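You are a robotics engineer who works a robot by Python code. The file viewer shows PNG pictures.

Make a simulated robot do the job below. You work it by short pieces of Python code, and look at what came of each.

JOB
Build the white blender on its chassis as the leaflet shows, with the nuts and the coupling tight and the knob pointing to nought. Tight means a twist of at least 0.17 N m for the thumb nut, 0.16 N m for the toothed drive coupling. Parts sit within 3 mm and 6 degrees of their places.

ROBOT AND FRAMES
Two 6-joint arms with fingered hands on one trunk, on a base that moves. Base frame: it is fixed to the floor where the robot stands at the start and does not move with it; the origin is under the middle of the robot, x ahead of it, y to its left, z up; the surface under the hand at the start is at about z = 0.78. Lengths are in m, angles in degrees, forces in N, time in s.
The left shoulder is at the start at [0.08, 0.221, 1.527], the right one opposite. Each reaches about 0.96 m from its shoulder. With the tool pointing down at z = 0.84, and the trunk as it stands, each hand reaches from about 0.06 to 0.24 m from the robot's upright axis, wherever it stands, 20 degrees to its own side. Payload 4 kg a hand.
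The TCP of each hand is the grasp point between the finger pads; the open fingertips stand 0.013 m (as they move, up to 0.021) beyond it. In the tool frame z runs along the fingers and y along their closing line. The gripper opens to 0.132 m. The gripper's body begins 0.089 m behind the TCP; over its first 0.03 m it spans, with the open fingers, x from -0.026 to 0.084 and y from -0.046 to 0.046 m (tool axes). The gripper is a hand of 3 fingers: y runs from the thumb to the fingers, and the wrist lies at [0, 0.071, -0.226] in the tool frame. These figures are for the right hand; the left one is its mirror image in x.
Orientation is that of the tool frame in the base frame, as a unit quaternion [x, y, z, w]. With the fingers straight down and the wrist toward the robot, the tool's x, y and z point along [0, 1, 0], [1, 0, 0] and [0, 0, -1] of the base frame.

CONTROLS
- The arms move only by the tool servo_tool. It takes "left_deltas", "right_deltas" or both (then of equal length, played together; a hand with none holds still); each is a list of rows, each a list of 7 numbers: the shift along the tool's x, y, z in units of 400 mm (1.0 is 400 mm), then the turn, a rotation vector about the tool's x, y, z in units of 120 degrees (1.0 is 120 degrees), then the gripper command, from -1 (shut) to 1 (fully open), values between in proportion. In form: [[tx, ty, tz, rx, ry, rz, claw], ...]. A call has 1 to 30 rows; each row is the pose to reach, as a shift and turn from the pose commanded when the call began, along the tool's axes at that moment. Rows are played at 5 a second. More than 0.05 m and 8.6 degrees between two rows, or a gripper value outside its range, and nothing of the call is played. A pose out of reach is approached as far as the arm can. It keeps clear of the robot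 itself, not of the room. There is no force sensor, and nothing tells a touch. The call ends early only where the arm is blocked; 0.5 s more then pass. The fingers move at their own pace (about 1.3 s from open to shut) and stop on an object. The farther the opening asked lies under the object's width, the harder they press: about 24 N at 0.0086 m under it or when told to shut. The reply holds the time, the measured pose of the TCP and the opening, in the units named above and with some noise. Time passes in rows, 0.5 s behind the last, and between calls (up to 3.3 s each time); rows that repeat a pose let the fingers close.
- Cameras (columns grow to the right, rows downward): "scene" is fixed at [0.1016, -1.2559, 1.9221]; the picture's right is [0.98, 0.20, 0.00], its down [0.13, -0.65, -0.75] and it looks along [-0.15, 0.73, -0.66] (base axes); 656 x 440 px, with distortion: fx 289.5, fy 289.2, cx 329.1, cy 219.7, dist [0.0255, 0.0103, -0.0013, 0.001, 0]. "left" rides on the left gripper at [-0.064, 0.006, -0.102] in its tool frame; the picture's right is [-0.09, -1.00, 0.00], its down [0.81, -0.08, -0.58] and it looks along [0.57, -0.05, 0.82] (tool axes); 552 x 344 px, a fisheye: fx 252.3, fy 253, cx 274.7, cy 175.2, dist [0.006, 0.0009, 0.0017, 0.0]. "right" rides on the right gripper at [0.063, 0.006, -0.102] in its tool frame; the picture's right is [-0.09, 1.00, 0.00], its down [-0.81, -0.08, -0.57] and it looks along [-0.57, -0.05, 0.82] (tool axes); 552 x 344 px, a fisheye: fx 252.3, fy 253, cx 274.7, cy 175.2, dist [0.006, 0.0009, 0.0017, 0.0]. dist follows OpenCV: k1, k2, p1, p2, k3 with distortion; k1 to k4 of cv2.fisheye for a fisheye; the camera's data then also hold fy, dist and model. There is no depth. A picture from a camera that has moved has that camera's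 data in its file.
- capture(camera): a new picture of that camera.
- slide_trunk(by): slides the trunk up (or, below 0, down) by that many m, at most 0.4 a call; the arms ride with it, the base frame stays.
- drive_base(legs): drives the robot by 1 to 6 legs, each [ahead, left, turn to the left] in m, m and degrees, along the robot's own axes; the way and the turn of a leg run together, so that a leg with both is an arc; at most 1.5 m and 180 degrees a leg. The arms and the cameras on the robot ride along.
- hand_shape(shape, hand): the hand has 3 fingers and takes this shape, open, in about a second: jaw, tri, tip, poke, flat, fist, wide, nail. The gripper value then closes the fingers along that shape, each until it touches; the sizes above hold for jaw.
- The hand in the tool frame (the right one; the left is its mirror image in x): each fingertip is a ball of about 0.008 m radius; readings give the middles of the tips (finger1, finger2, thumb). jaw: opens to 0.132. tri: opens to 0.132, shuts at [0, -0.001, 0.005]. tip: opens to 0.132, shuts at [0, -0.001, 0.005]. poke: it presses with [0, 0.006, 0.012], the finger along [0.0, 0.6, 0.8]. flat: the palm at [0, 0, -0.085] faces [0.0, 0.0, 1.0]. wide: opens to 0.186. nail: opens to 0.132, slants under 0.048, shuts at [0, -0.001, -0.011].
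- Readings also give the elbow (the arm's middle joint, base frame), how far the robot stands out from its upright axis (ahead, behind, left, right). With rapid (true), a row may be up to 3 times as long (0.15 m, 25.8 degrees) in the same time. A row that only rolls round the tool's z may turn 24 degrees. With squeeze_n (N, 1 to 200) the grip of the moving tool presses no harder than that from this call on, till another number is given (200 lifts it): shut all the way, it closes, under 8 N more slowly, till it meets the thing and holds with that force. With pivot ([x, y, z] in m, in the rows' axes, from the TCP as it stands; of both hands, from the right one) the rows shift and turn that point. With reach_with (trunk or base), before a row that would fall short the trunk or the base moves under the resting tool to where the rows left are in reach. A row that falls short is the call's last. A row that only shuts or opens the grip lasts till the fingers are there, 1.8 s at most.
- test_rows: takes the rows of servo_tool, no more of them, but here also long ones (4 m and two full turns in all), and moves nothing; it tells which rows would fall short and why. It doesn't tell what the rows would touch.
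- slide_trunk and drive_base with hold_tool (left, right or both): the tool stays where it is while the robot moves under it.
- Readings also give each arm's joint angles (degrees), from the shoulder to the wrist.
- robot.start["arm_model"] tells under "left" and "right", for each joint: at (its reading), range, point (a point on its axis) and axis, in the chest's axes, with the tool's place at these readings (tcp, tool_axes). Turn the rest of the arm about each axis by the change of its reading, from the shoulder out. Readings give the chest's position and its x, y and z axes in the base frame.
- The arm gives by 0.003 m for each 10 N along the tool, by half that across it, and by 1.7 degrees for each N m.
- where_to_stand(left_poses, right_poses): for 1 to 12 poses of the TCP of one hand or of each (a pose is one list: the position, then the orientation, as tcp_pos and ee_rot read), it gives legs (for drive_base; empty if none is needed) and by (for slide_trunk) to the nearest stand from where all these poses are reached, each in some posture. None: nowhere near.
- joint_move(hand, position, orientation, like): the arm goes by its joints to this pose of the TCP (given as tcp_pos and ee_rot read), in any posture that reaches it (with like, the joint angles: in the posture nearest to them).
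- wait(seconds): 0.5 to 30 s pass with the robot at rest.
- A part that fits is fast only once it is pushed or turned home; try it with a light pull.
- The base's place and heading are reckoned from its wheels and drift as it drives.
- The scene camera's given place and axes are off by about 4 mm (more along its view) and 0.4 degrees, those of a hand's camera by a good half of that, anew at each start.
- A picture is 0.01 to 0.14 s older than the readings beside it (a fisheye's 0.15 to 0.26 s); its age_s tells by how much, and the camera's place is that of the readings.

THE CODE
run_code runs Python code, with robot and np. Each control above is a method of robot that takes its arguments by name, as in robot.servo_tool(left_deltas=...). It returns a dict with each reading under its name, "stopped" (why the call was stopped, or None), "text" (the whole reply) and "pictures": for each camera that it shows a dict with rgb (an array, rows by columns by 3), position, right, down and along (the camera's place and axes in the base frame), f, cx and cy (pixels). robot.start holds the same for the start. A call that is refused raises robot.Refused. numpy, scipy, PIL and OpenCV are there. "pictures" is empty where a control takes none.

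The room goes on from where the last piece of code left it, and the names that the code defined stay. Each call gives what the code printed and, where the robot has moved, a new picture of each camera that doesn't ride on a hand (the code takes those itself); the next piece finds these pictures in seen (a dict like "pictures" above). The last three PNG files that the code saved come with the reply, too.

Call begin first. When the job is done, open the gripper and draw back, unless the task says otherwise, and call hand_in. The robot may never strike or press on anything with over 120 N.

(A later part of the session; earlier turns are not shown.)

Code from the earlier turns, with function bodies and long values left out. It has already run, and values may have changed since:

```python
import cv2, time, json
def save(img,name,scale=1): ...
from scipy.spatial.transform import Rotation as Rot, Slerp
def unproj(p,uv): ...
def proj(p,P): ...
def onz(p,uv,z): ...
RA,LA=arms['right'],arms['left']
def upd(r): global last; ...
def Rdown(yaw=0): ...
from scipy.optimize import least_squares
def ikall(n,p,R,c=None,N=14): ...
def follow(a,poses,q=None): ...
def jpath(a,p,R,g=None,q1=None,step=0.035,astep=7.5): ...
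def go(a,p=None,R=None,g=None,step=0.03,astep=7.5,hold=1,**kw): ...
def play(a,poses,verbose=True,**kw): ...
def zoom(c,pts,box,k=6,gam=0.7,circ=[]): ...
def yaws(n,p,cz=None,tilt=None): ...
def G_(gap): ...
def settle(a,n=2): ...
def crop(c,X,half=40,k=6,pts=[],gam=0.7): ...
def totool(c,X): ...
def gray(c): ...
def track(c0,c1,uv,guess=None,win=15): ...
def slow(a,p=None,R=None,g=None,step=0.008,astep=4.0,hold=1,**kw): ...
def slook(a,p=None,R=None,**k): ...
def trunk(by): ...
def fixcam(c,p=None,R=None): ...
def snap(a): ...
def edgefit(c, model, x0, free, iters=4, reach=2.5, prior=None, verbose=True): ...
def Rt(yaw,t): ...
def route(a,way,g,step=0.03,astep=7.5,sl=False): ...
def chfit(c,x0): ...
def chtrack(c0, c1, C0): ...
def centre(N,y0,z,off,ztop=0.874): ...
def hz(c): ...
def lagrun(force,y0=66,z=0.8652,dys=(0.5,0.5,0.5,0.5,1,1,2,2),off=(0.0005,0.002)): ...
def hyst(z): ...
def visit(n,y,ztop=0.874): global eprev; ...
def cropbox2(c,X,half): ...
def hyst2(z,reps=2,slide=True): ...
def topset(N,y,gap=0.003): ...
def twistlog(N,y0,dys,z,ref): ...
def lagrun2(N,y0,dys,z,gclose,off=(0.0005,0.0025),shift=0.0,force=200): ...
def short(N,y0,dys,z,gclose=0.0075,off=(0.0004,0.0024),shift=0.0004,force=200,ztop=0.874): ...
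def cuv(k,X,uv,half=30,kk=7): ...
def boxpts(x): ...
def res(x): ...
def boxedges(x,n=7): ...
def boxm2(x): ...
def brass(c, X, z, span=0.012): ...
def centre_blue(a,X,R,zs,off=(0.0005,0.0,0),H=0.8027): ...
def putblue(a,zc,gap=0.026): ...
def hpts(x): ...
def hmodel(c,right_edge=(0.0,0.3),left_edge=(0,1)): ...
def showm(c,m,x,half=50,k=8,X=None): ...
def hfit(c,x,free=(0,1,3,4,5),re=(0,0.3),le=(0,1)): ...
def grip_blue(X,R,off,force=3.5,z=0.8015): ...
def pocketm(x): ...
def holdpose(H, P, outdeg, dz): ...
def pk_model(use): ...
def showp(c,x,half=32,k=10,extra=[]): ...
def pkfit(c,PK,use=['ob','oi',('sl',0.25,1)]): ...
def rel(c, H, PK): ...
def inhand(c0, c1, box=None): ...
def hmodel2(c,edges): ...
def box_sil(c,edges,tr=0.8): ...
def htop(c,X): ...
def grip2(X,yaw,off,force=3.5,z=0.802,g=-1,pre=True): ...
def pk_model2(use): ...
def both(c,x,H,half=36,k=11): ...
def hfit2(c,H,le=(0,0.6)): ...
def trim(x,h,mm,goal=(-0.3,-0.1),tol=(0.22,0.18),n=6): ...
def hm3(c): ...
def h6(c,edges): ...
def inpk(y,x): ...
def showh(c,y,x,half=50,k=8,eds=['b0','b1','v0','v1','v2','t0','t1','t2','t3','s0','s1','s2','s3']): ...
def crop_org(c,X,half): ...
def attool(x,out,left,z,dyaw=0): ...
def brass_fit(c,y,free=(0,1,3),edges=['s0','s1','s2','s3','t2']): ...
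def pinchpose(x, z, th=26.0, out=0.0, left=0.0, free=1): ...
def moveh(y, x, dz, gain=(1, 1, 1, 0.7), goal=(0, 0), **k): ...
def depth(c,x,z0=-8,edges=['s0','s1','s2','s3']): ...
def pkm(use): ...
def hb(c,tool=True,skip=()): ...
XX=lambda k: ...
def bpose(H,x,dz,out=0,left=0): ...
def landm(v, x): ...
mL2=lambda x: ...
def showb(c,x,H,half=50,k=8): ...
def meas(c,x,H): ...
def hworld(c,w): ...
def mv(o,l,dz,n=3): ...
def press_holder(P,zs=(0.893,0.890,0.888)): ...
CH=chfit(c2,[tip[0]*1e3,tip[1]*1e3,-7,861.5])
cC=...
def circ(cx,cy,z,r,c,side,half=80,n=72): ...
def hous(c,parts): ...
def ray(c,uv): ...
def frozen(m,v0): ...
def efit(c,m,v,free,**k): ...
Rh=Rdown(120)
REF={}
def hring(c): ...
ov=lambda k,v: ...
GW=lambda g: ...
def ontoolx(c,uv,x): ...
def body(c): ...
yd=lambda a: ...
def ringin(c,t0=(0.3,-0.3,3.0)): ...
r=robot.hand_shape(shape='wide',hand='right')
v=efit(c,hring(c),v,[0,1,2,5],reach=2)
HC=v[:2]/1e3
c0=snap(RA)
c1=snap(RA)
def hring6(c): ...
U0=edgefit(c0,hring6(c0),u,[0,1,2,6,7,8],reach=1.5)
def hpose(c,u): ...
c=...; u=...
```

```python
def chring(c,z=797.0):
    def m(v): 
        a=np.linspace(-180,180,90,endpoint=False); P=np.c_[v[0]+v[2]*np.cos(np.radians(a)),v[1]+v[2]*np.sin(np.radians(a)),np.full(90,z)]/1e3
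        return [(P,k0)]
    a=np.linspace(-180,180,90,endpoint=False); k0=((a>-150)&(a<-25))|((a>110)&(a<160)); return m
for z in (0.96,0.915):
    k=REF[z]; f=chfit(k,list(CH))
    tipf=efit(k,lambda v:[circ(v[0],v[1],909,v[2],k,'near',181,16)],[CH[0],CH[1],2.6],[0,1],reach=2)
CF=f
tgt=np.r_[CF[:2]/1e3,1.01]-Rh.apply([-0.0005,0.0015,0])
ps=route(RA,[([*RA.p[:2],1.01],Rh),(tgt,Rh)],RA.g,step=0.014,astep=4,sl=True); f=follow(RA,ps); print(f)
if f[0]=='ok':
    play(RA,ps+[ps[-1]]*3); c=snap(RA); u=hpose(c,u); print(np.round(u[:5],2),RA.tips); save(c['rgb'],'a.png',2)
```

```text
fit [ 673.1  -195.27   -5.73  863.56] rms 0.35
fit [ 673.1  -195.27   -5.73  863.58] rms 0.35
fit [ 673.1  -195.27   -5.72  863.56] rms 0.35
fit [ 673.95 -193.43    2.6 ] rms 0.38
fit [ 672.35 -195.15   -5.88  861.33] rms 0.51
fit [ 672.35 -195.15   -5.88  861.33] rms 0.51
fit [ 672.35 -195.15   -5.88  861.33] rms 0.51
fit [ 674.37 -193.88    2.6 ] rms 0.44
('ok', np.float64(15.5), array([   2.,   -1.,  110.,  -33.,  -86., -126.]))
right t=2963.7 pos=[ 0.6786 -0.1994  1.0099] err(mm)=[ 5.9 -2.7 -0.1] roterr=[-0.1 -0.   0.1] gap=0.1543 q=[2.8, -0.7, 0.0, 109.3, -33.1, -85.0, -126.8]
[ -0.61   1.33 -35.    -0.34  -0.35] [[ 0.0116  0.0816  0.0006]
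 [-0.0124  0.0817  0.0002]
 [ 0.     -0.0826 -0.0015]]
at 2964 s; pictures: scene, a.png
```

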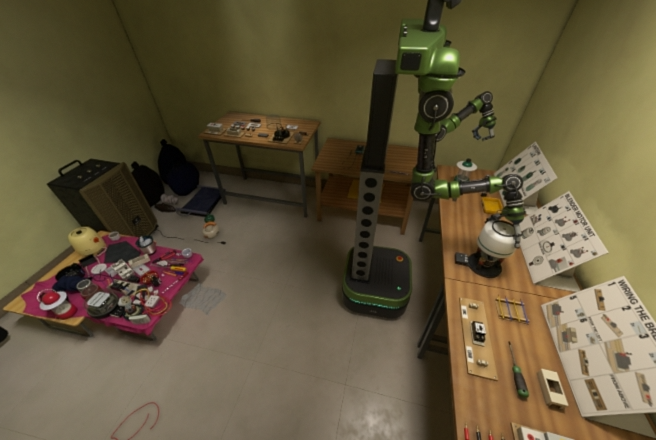

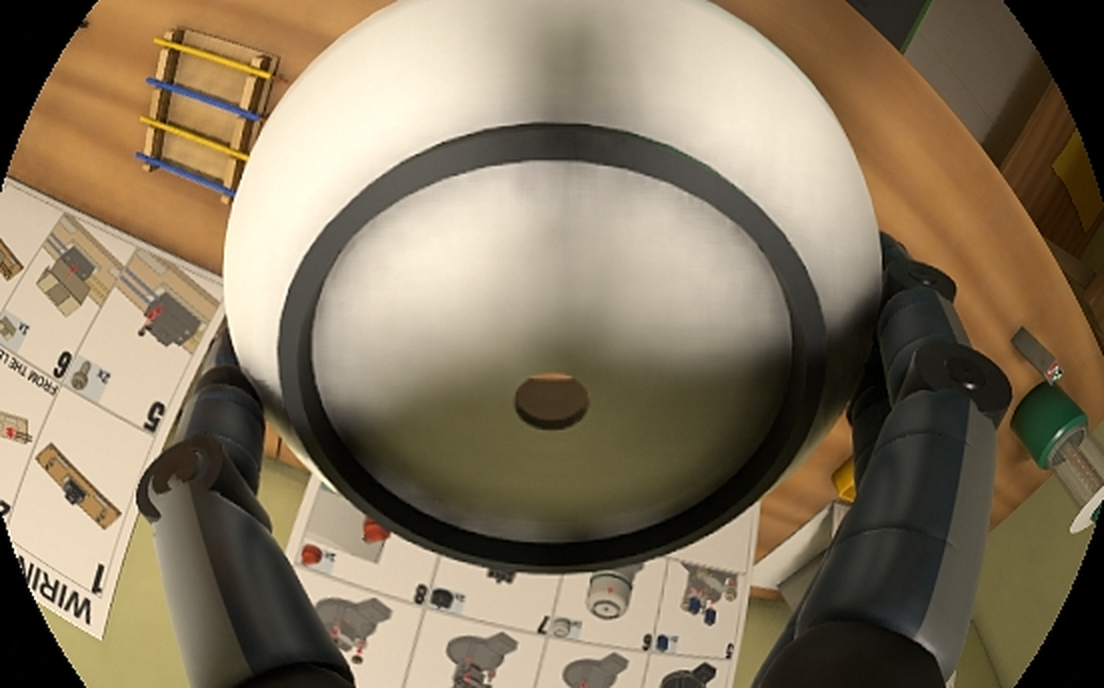

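```python
slow(RA,np.r_[RA.p[:2],0.96],step=0.008,hold=1,verbose=False); c=snap(RA); u=hpose(c,u); print(np.round(u[:5],2))
slow(RA,np.r_[RA.p[:2],0.915],step=0.005,hold=3); c=snap(RA); u=hpose(c,u); print(np.round(u[:5],2))
def ego2(c0,c1,m):
    pts=cv2.goodFeaturesToTrack(gray(c0),300,0.005,5,mask=m)[:,0]
    v=unproj(c0,pts); t=np.where(v[:,2]<-0.05,(0.785-c0['position'][2])/np.minimum(v[:,2],-0.05),1.0); P=c0['position']+v*t[:,None]
    off=(P[:,0]<0.485); t=np.where(off,np.minimum(t*4,2.0),t); far=P[:,0]>0.89
    t=np.where(far,np.minimum(t,(0.92-c0['position'][0])/np.maximum(v[:,0],0.05)),t); P=c0['position']+v*t[:,None]
    uv=track(c0,c1,pts,proj(c1,P)); bk=track(c1,c0,uv,pts); good=np.linalg.norm(bk-pts,axis=1)<0.2
    P=P[good];uv=uv[good]
    def res(x): return np.r_[(proj(fixcam(c1,c1['cp']+x[:3]/1e3,Rot.from_rotvec(np.radians(x[3:]))*c1['cR']),P)-uv).ravel(),x[:3]*0.05]
    s=least_squares(res,np.zeros(6),loss='cauchy',f_scale=0.15)
    return np.round(s.x,2),len(P),np.round(np.median(np.abs(s.fun)),2)
mk=np.zeros((344,552),np.uint8); cv2.circle(mk,(275,175),262,255,-1); cv2.ellipse(mk,(276,135),(176,162),0,0,360,0,-1)
cv2.fillPoly(mk,[np.array([(58,240),(95,155),(160,150),(160,260),(190,344),(80,344)]),np.array([(345,140),(400,105),(470,105),(515,190),(500,290),(480,344),(360,344)])],0); mk[:8]=0; mk[-8:]=0
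e=ego2(REF[0.915],c,mk); print(e)
save(np.vstack([c['rgb']*(0.5+0.5*(mk>0))[...,None],REF[0.915]['rgb']*(0.5+0.5*(mk>0))[...,None]]),'a.png',2)
```

```text
[ -0.61   1.31 -34.95  -0.36  -0.38]
right t=2968.9 pos=[ 0.6787 -0.2014  0.916 ] err(mm)=[ 6.  -4.7  1. ] roterr=[-0.1 -0.   0.1] gap=0.1543 q=[2.9, -1.9, 0.0, 94.8, -34.9, -71.9, -118.0]
[ -0.64   1.29 -34.88  -0.38  -0.4 ]
(array([-0.84, -1.37,  0.43, -0.02, -0.01,  0.03]), 155, np.float64(0.07))
at 2969 s; pictures: scene, a.png
```

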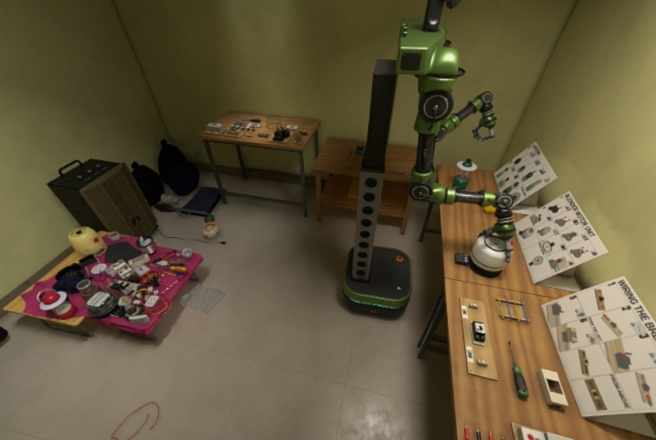

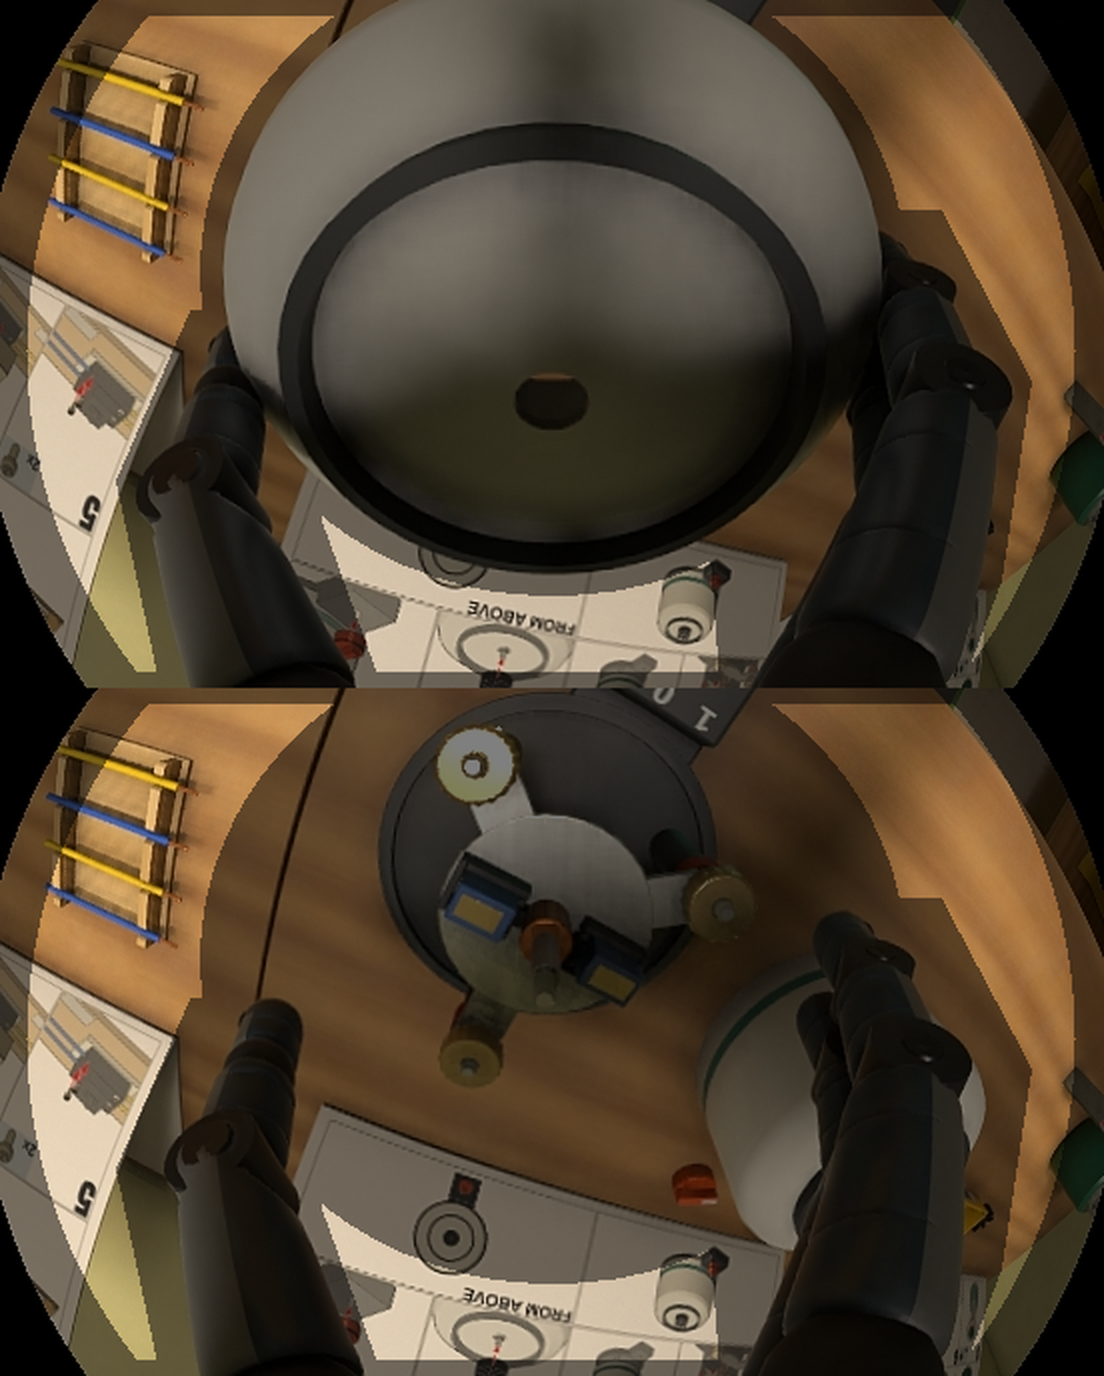

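```python
k=REF[0.915]
def chrim(v):
    a=np.linspace(-180,180,120,endpoint=False); P=np.c_[v[0]+v[2]*np.cos(np.radians(a)),v[1]+v[2]*np.sin(np.radians(a)),np.full(120,v[3])]/1e3
    return [(P,((a>-150)&(a<-20))|((a>105)&(a<150)))]
for z in (792,794,796):
    vr=edgefit(k,chrim,[CF[0],CF[1],77,z],[0,1,2],reach=4,verbose=False); vr=edgefit(k,chrim,vr,[0,1,2],reach=2)
def hbottom(c,u,e):
    P=u[:3]+Rot.from_euler('xy',u[3:5],degrees=True).apply([0,0,110.0]); return c['cR'].apply(P)+c['cp']*1e3+e[0][:3], c['cR'].apply(u[:3])+c['cp']*1e3+e[0][:3]
print(hbottom(c,u,e))
save(zoom(k,[(chrim(vr)[0][0],(255,0,0))],(170,0,390,200),5,0.6),'a.png')
```

```text
fit [ 673.31 -194.38   78.25  792.  ] rms 0.16
fit [ 672.8  -194.6    77.55  794.  ] rms 0.16
fit [ 672.29 -194.82   76.85  796.  ] rms 0.16
(array([ 672.042 , -195.6176,  840.3192]), array([ 671.7405, -196.6405,  950.314 ]))
at 2969 s; pictures: a.png
```

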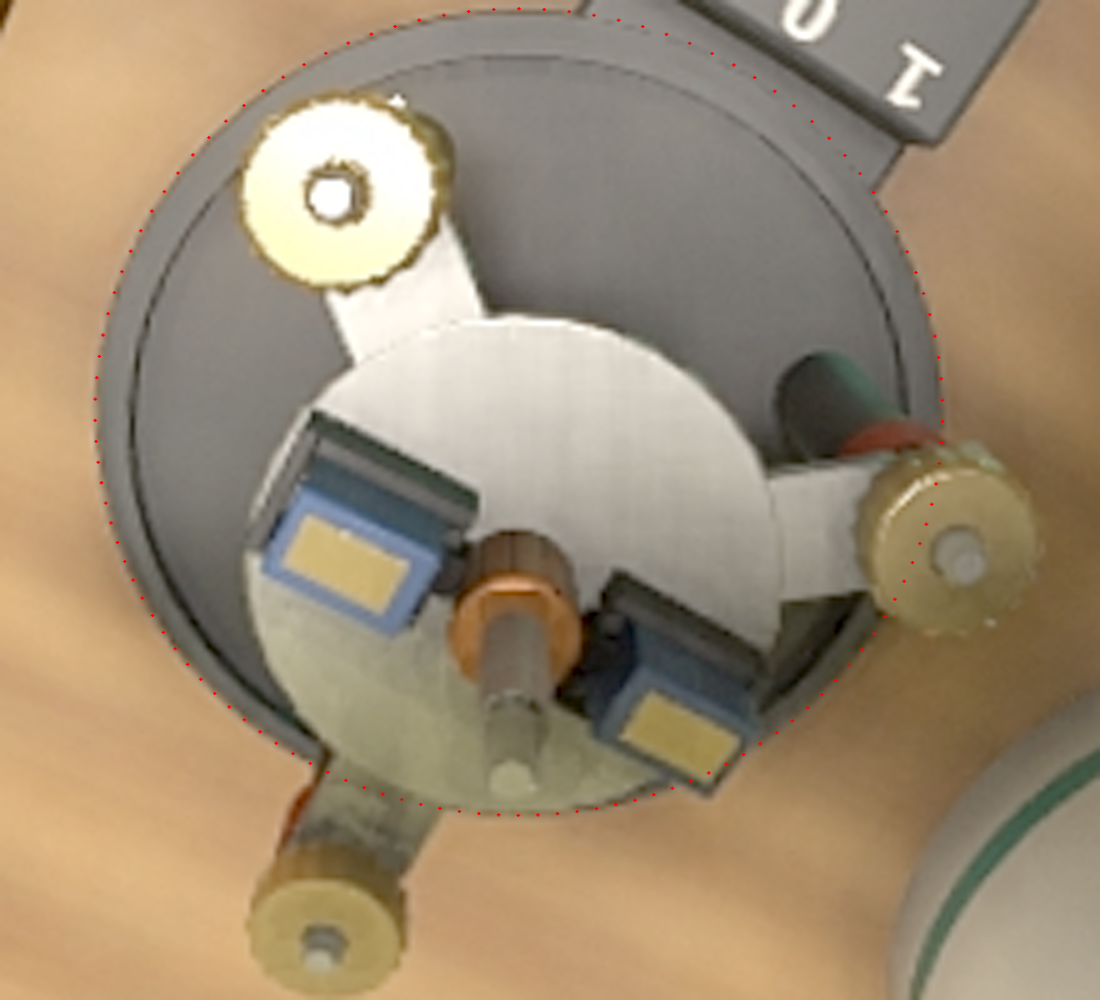

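```python
slow(RA,RA.p+[0.001,0.0013,-0.008],step=0.003,hold=3,verbose=False); c=snap(RA); u=hpose(c,u); e=ego2(REF[0.915],c,mk); print(e,hbottom(c,u,e))
slow(RA,np.r_[RA.p[:2],0.890],step=0.003,hold=3,verbose=False); c=snap(RA); u=hpose(c,u); e=ego2(REF[0.915],c,mk); print(e,hbottom(c,u,e)); ca=c
slow(RA,np.r_[RA.p[:2],0.879],step=0.002,hold=3,verbose=False); c=snap(RA); u=hpose(c,u); e=ego2(REF[0.915],c,mk); print(e,hbottom(c,u,e),np.round(u[:5],2))
save(np.hstack([zoom(k,[],(245,170,305,230),10,0.55) for k in (ca,c)]),'a.png')
```

```text
(array([ 0.09, -1.44,  0.97,  0.03,  0.05, -0.04]), 168, np.float64(0.09)) (array([ 673.9812, -194.3704,  832.8573]), array([ 673.668 , -195.4229,  942.8519]))
(array([-0.73, -1.67,  0.98,  0.25,  0.32,  0.01]), 138, np.float64(0.29)) (array([ 673.1764, -194.6171,  815.8373]), array([ 672.8645, -195.6521,  925.832 ]))
(array([-0.7 , -2.64,  0.78,  0.62,  0.28,  0.28]), 119, np.float64(0.54)) (array([ 673.237 , -195.5975,  804.626 ]), array([ 672.8903, -196.6247,  914.6206])) [ -0.64   1.27 -34.84  -0.37  -0.42]
at 2975 s; pictures: scene, a.png
```

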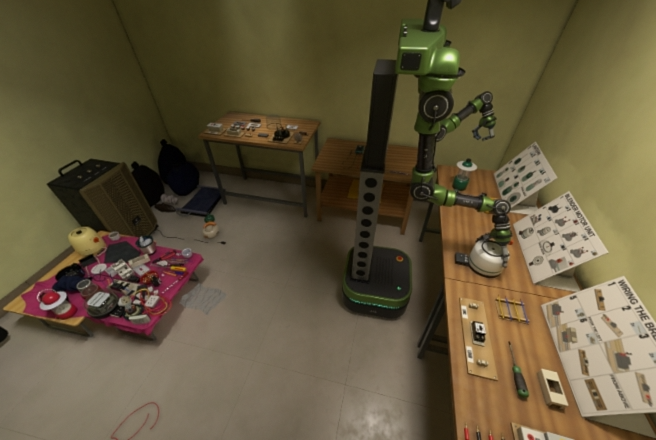

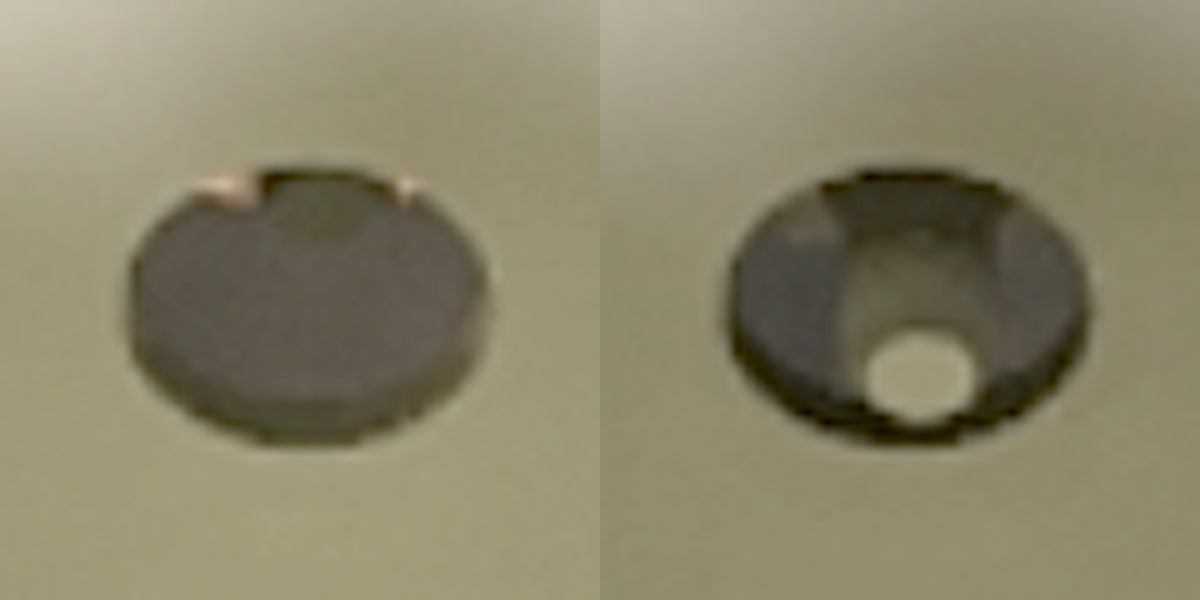

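```python
cs=[]; u0=u.copy()
for z in (0.874,0.8715,0.8695,0.868,0.8665,0.865):
    slow(RA,np.r_[RA.p[:2],z],step=0.0012,hold=3,verbose=False); c=snap(RA); u=hpose(c,u); cs.append(c); print(z,np.round(u[:5],2),RA.gap,RA.mp[2])
    if u[2]-u0[2]<-0.6 or np.abs(u[3:5]-u0[3:5]).max()>0.8: break
save(np.hstack([zoom(k,[],(250,175,300,235),5,0.55) for k in cs]),'a.png')
```

```text
0.874 [ -0.65   1.27 -34.83  -0.39  -0.43] 0.1543 0.8735
0.8715 [ -0.65   1.27 -34.85  -0.41  -0.41] 0.1543 0.8731
0.8695 [ -0.65   1.27 -34.83  -0.4   -0.42] 0.1543 0.8705
0.868 [ -1.68   1.28 -34.26  -0.22  -0.12] 0.154 0.8701
0.8665 [ -1.72   1.42 -34.54  -0.26  -0.01] 0.1541 0.87
0.865 [ -1.6    1.42 -34.8   -0.27  -0.01] 0.1541 0.8682
at 2984 s; pictures: scene, a.png
```

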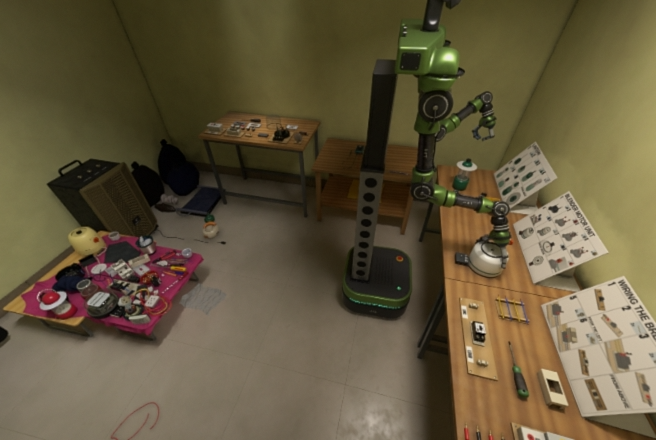

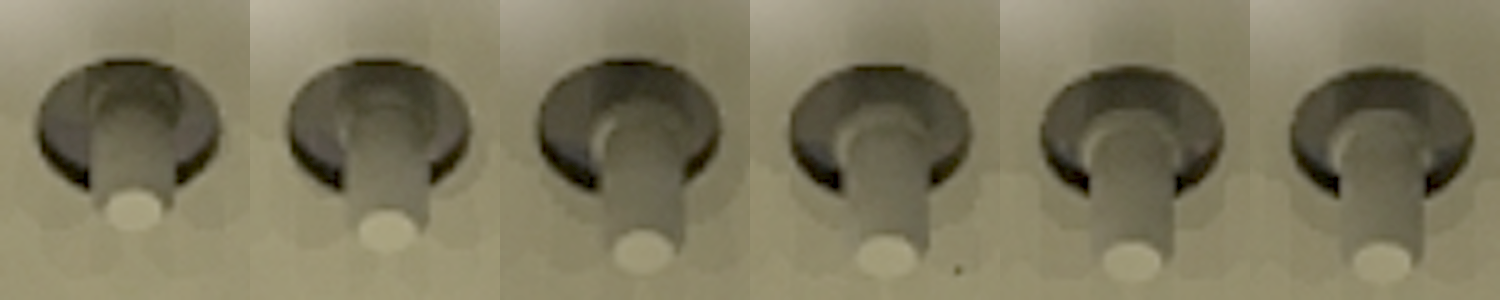

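```python
slow(RA,np.r_[RA.p[:2],0.868],step=0.0015,hold=1,verbose=False)
play(RA,[(RA.p,RA.R,1.0)]*4,verbose=False); c1=snap(RA); print(np.round(hpose(c1,u)[:5],2))
slow(RA,np.r_[RA.p[:2],0.96],step=0.008,hold=1,verbose=False); c2=snap(RA)
r=robot.hand_shape(shape='jaw',hand='right'); upd(r); RA.g=1.0
pp=np.array([0.62,-0.04,0.86]); 
way=[([0.62,-0.02,0.98],Rt(95,-15)),([0.60,0.0,0.87],Rt(75,-28))]
ps=route(RA,way,1.0,step=0.025); f=follow(RA,ps); print(f)
if f[0]=='ok':
    play(RA,ps+[ps[-1]]*3); c3=snap(RA); save(np.rot90(255*(c3['rgb']/255.)**0.7,2),'a.png',2.5)
save(c2['rgb'],'b.png',2)
```

```text
[ -1.78   2.07 -36.09  -0.06  -0.13]
('ok', np.float64(10.2), array([ -41.,   -6.,   87.,  -42., -103.,  -25.]))
right t=2995.6 pos=[ 0.6061 -0.0043  0.8679] err(mm)=[ 6.1 -4.3 -2.1] roterr=[-0.3 -0.2 -0. ] gap=0.1315 q=[-40.4, -6.3, 0.0, 86.9, -42.8, -102.3, -25.1]
at 2996 s; pictures: scene, a.png, b.png
```

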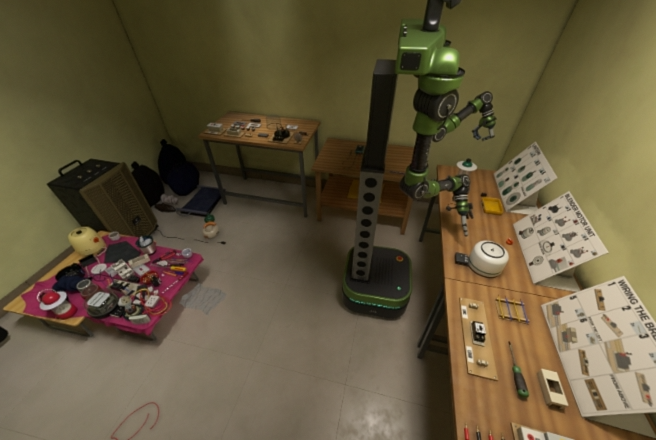

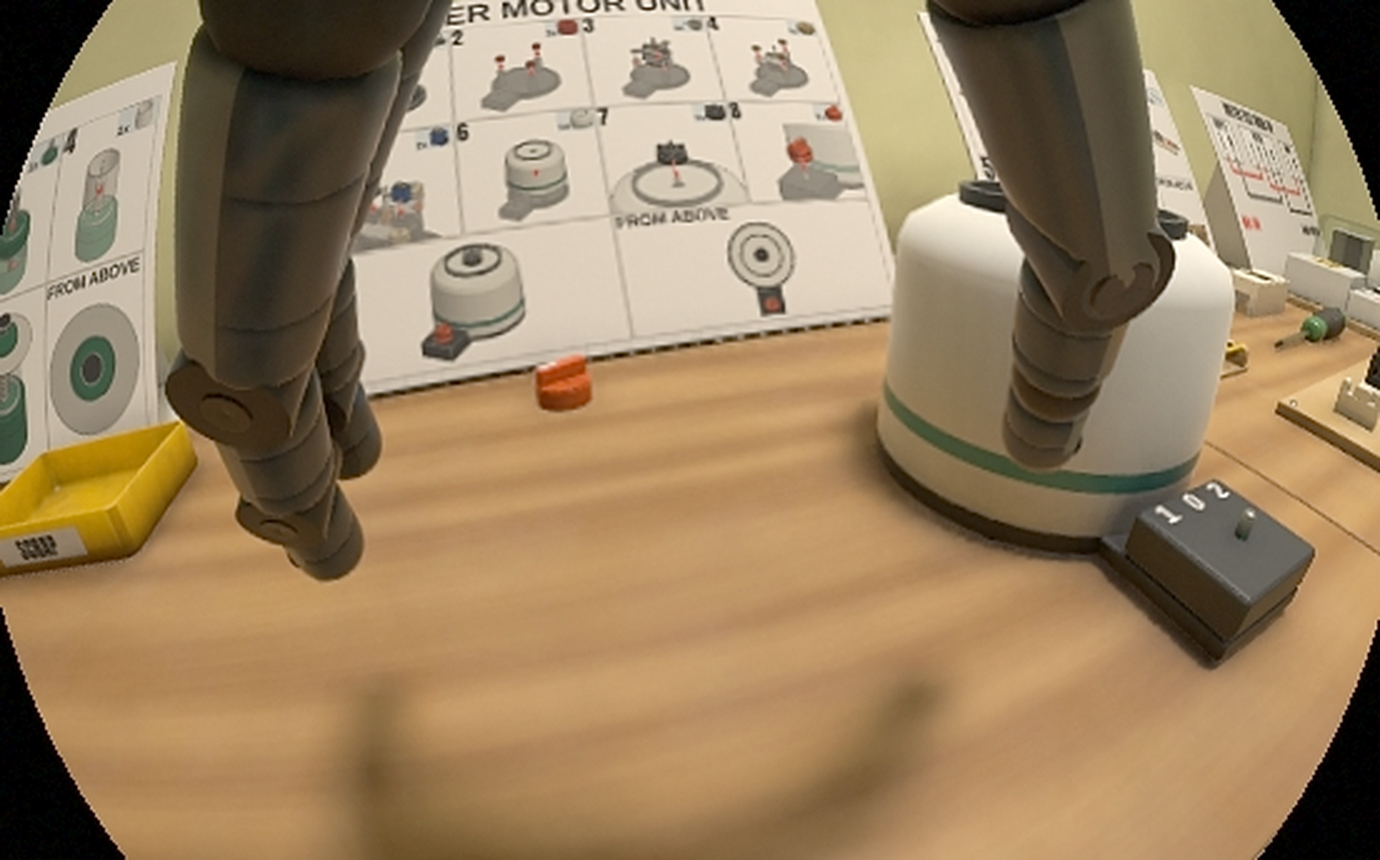

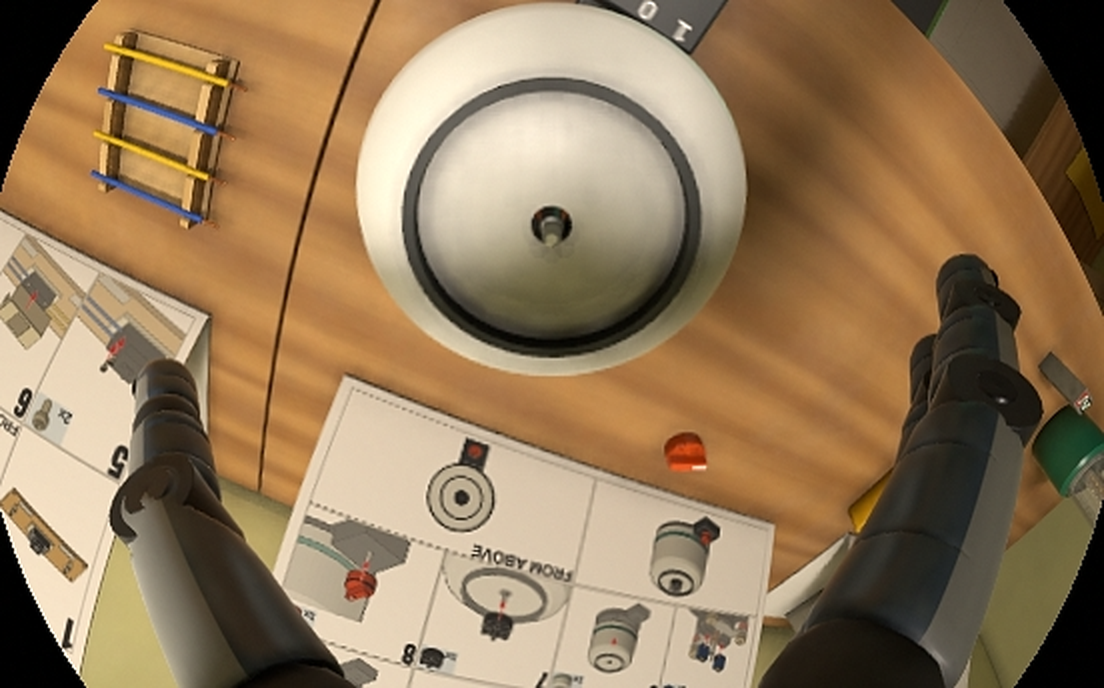

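```python
def unroll(c,C,r,a0,a1,z0=0.775,z1=0.82,res=0.00015):
    na=int(np.radians(a1-a0)*r/res); a=np.radians(np.linspace(a0,a1,na)); z=np.arange(z1,z0,-res)
    P=np.stack(np.broadcast_arrays(C[0]+r*np.cos(a)[None],C[1]+r*np.sin(a)[None],z[:,None]),-1); m=proj(c,P).astype(np.float32)
    return 255*(cv2.remap(c['rgb'],m[...,0],m[...,1],cv2.INTER_CUBIC)/255.)**0.5
C=np.array([0.673,-0.1945])
save(np.vstack([unroll(c3,C,0.0777,65,175),unroll(cC,C,0.0777,65,175)]),'a.png')
save(np.rot90(zoom(c3,[],(80,90,230,200),8,0.5),2),'b.png')
```

```text
at 2996 s; pictures: a.png, b.png
```

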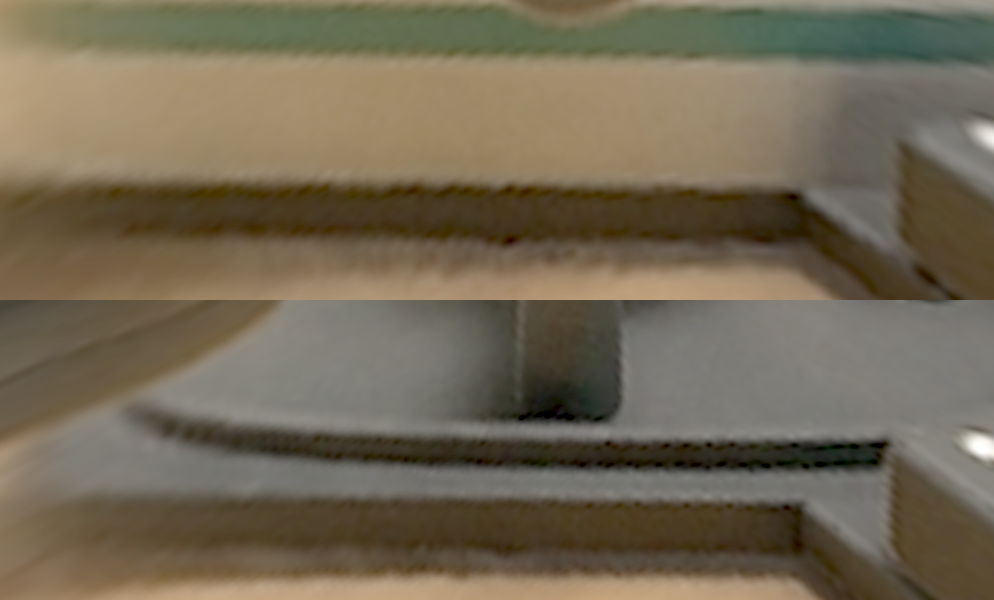

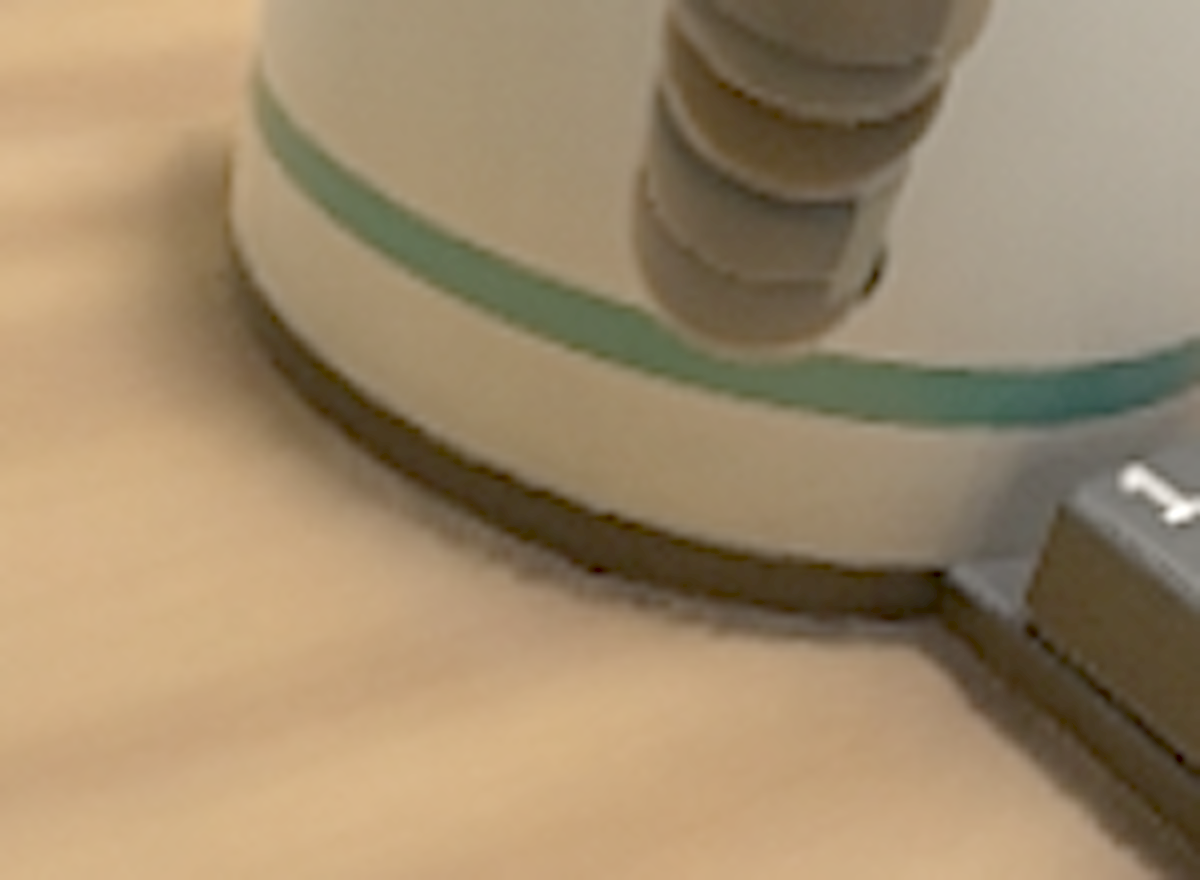

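```python
go(RA,[0.63,-0.06,1.02],Rdown(120),verbose=False)
r=robot.hand_shape(shape='jaw',hand='left'); upd(r); LA.g=1.0
play(LA,[(LA.p,LA.R,G_(0.05))]*4,verbose=False)
go(LA,LA.p+[0,0,0.03],verbose=False); trunk(-0.04)
XC=np.array([0.784+0.0095,0.412-0.008,0.797])
for z in (0.80,0.86,0.95,1.05): print(z,yaws('left',[XC[0],XC[1],z]))
print(yaws('left',[0.64,0.17,0.80]),yaws('left',[0.64,0.17,0.9]),yaws('left',[0.68,-0.2,0.91]),yaws('right',[0.673,-0.195,0.91]),yaws('right',[0.838,0,0.80]),yaws('right',[0.64,0.17,0.80]))
print(LA.p,LA.q)
```

```text
right t=3003.9 pos=[ 0.6368 -0.0626  0.9814] err(mm)=[ 6.8 -2.6  1.4] roterr=[-0.3 -0.2  0.2] gap=0.1315 q=[-20.1, -3.7, 0.0, 114.1, -40.3, -99.3, -110.6]
left t=3003.9 pos=[0.6937 0.563  1.0714] err(mm)=[-6.3  3.   1.4] roterr=[0.2 0.1 0.2] gap=0.0496 q=[37.7, 18.5, 0.0, 102.7, 40.6, -106.4, 119.3]
[0.1944, 0.1007, 1.4982] [-0.75, 0.09]
0.8 [[-180, -180], [-160, -80], [100, 170]]
0.86 [[-180, -180], [-160, -30], [50, 170]]
0.95 [[-180, -180], [-160, -60], [80, 170]]
1.05 [[-160, -80], [100, 170]]
[[-180, -50], [10, 150], [170, 170]] [[-180, -100], [50, 150], [170, 170]] [[-180, -180], [80, 120], [140, 170]] [[-180, -90], [70, 160]] [[-180, -180], [-160, -120], [140, 170]] [[-180, -150], [-130, 170]]
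[0.7  0.56 1.07] [37.7, 18.5, 0.0, 102.7, 40.6, -106.4, 119.3]
at 3004 s; pictures: scene
```

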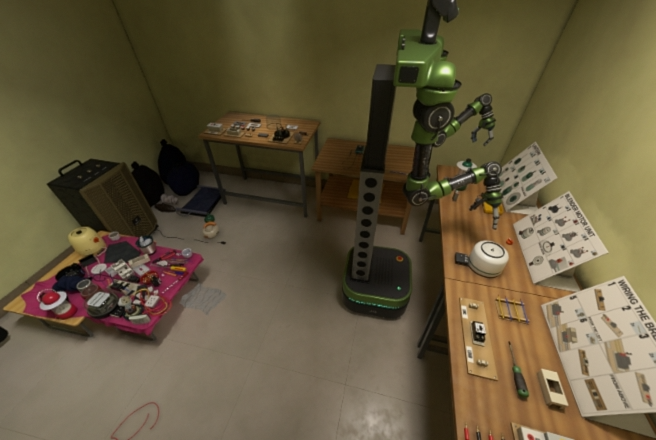

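```python
Rc=Rdown(200)
way=[([0.77,0.44,1.06],Rdown(170)),([XC[0],XC[1],1.0],Rc),([XC[0],XC[1],0.87],Rc)]
ps=route(LA,way,G_(0.05),step=0.02); f=follow(LA,ps); print(f)
if f[0]=='ok':
    play(LA,ps+[ps[-1]]*3); c=snap(LA); save(c['rgb'],'a.png',2); save(crop(c,XC,35,12,gam=0.5),'b.png')
```

```text
('fail', 8, 18, array([ 14.,  14., 103.,  11., -79., 165.]))
at 3004 s; pictures: none, as the robot has not moved
```

```python
go(LA,[0.70,0.36,1.07],Rdown(150),verbose=False)
Rc=Rdown(205)
ss=[s for s in ikall('left',[0.70,0.34,1.07],Rc,N=30) if s[4]<0]; print(ss)
ps=jpath(LA,[0.70,0.34,1.07],Rc,q1=ss[0]); f=follow(LA,ps); print(f)
if f[0]=='ok' and play(LA,ps+[ps[-1]]):
    way=[([XC[0],XC[1],1.03],Rc),([XC[0],XC[1],0.87],Rc)]
    ps=route(LA,way,G_(0.05),step=0.02); f=follow(LA,ps); print(f)
    if f[0]=='ok':
        play(LA,ps+[ps[-1]]*3); c=snap(LA); save(c['rgb'],'a.png',2); save(crop(c,XC,35,12,gam=0.5),'b.png')
```

```text
[array([  -1.4217,    4.5397,  120.9042,  -16.415 ,  -88.5963, -158.9044])]
jpath 43 q1 [  -1.    5.  121.  -16.  -89. -159.] min [0.7    0.2697 1.07  ] max [0.8392 0.4234 1.1682]
('ok', np.float64(13.1), array([  -1.,    5.,  121.,  -16.,  -89., -159.]))
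left t=3015.8 pos=[0.6939 0.3441 1.0726] err(mm)=[-6.1  4.1  2.6] roterr=[ 0.3 -0.   0.6] gap=0.0498 q=[-1.3, 3.5, 0.0, 122.9, -16.9, -89.3, -159.0]
('ok', np.float64(8.9), array([   7.,   13.,   75.,  -15.,  -51., -156.]))
left t=3019.7 pos=[0.785  0.4105 0.8715] err(mm)=[-8.5  6.5  1.5] roterr=[0.2 0.  0.1] gap=0.0498 q=[7.2, 11.7, 0.0, 77.9, -14.6, -51.7, -157.2]
at 3020 s; pictures: scene, a.png, b.png
```

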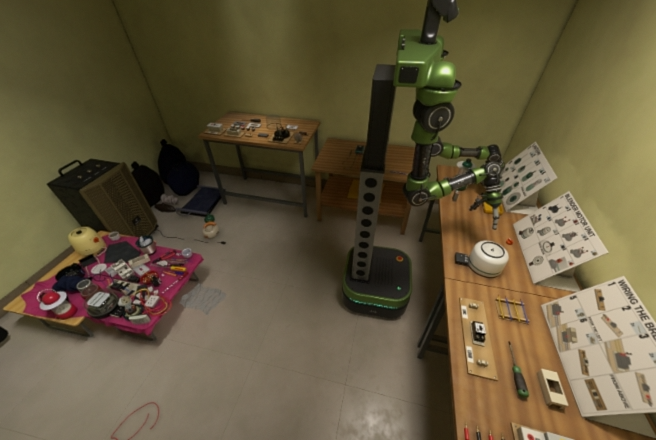

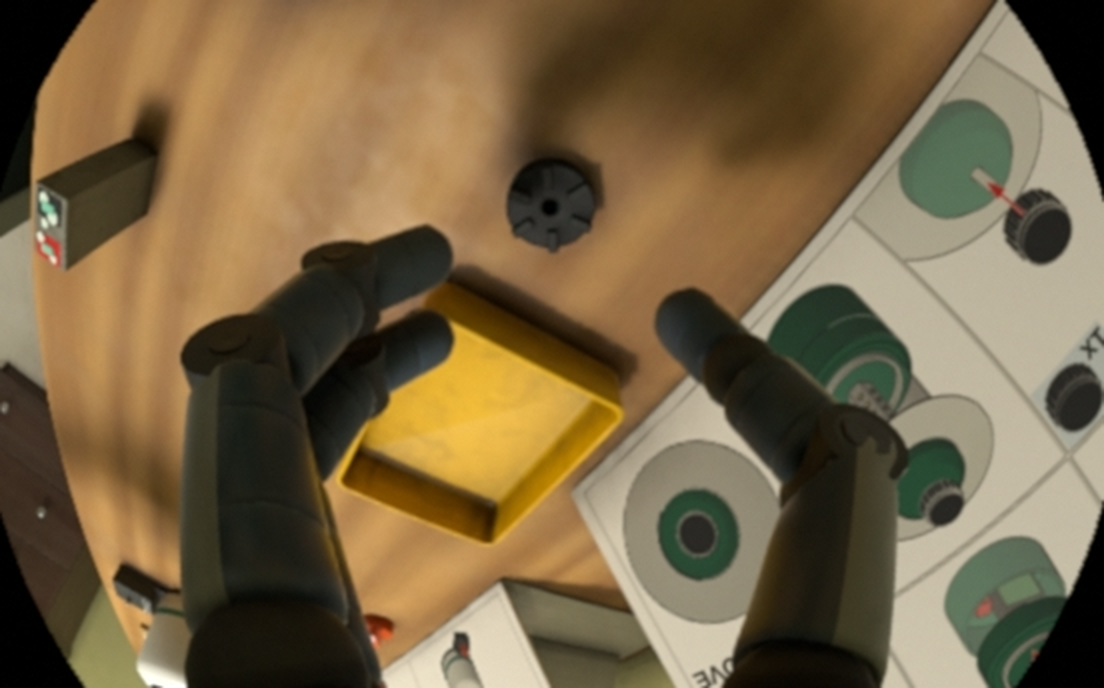

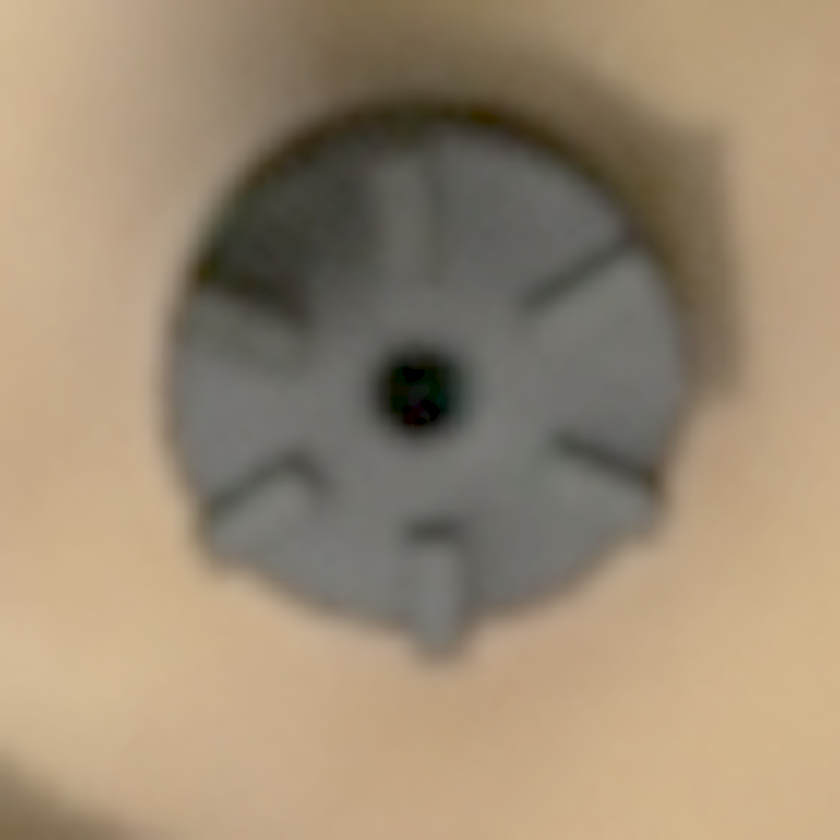

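```python
cc0=c; o=crop_org(c,XC,35); uv=(np.array([[418,392]])+0.5)/12-0.5+o; X0=onz(c,uv,0.794); print(X0)
c=slook(LA,[X0[0],X0[1],0.82],Rc,step=0.008); cc1=c
save(crop(c,X0,45,10,gam=0.5),'a.png'); save(c['rgb'],'b.png',2)
```

```text
[0.7921 0.4052 0.794 ]
left t=3021.9 pos=[0.787  0.4109 0.8219] err(mm)=[-5.1  5.7  1.9] roterr=[0.2 0.  0.1] gap=0.0498 q=[7.3, 13.4, 0.0, 67.0, -16.8, -42.9, -154.0]
at 3022 s; pictures: scene, a.png, b.png
```

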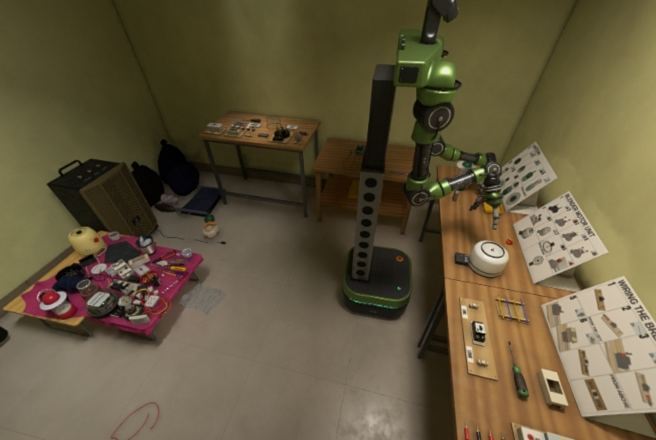

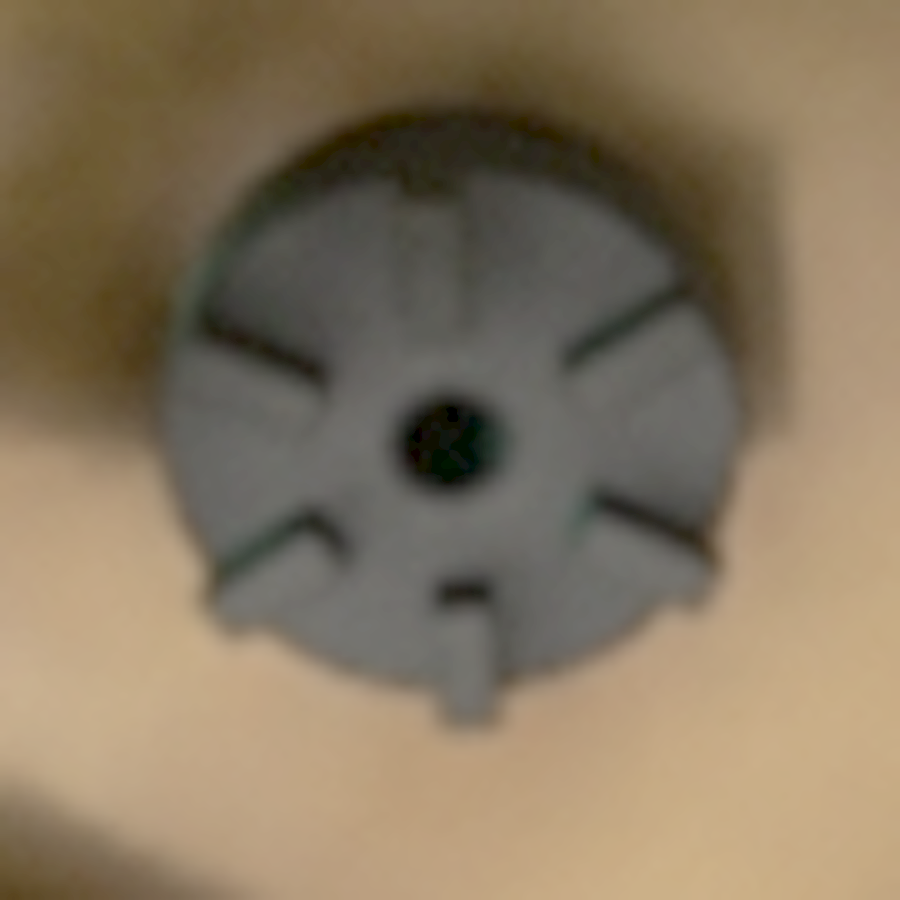

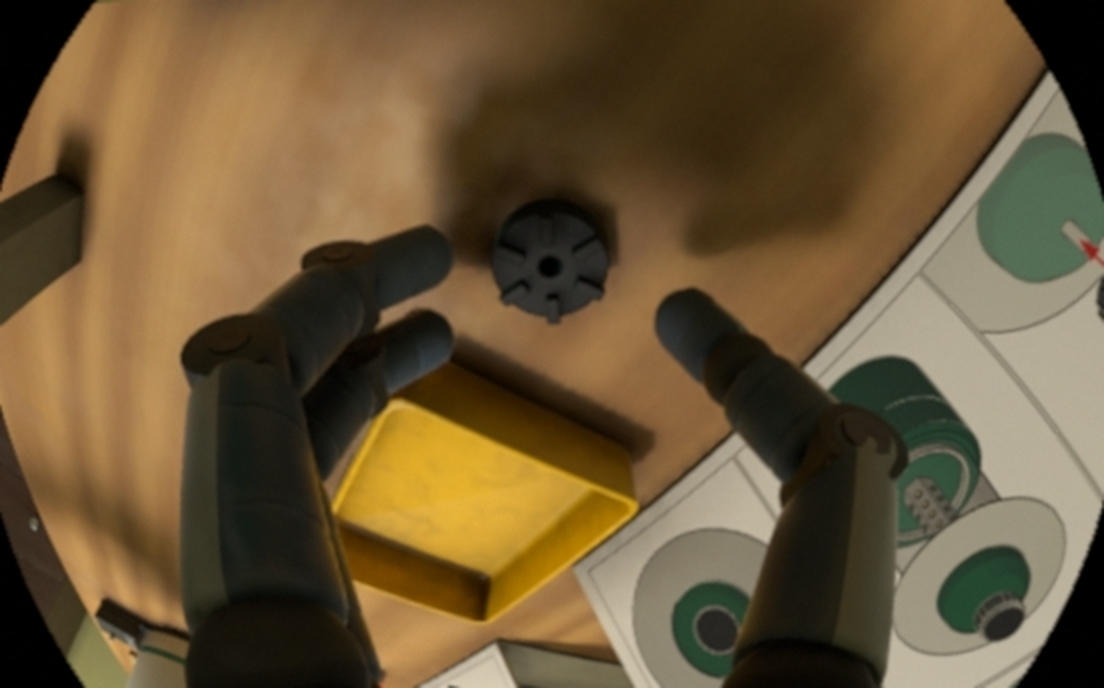

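```python
def coup(c,parts=('tf','tn','b','h')):
    def m(v):
        # cx,cy, bottom z, r, body height, hole r
        o=[]
        if 'tf' in parts: o.append(circ(v[0],v[1],v[2]+v[4],v[3],c,'far',95,60))
        if 'tn' in parts: o.append(circ(v[0],v[1],v[2]+v[4],v[3],c,'near',50,60))
        if 'b' in parts: o.append(circ(v[0],v[1],v[2],v[3],c,'near',60,60))
        if 'h' in parts: o.append(circ(v[0],v[1],v[2]+v[4],v[5],c,'near',181,16))
        return o
    return m
out=[]
for k in (cc0,cc1):
    v=np.r_[X0[:2]*1e3,781.7,16.3,11,3.1]; v=efit(k,coup(k),v,[0,1,3,4,5],reach=3,verbose=False); v=efit(k,coup(k),v,[0,1,3,4,5],reach=2)
    out.append(crop(k,X0,40,10,[(np.vstack([P[kk] for P,kk in coup(k)(v)]),(0,255,0))],gam=0.5))
save(np.hstack(out),'a.png'); vcp=v
```

```text
fit [792.76 404.56 781.7   16.69   9.71   2.6 ] rms 0.32
fit [791.3  405.54 781.7   16.5   11.21   2.86] rms 0.25
at 3022 s; pictures: a.png
```

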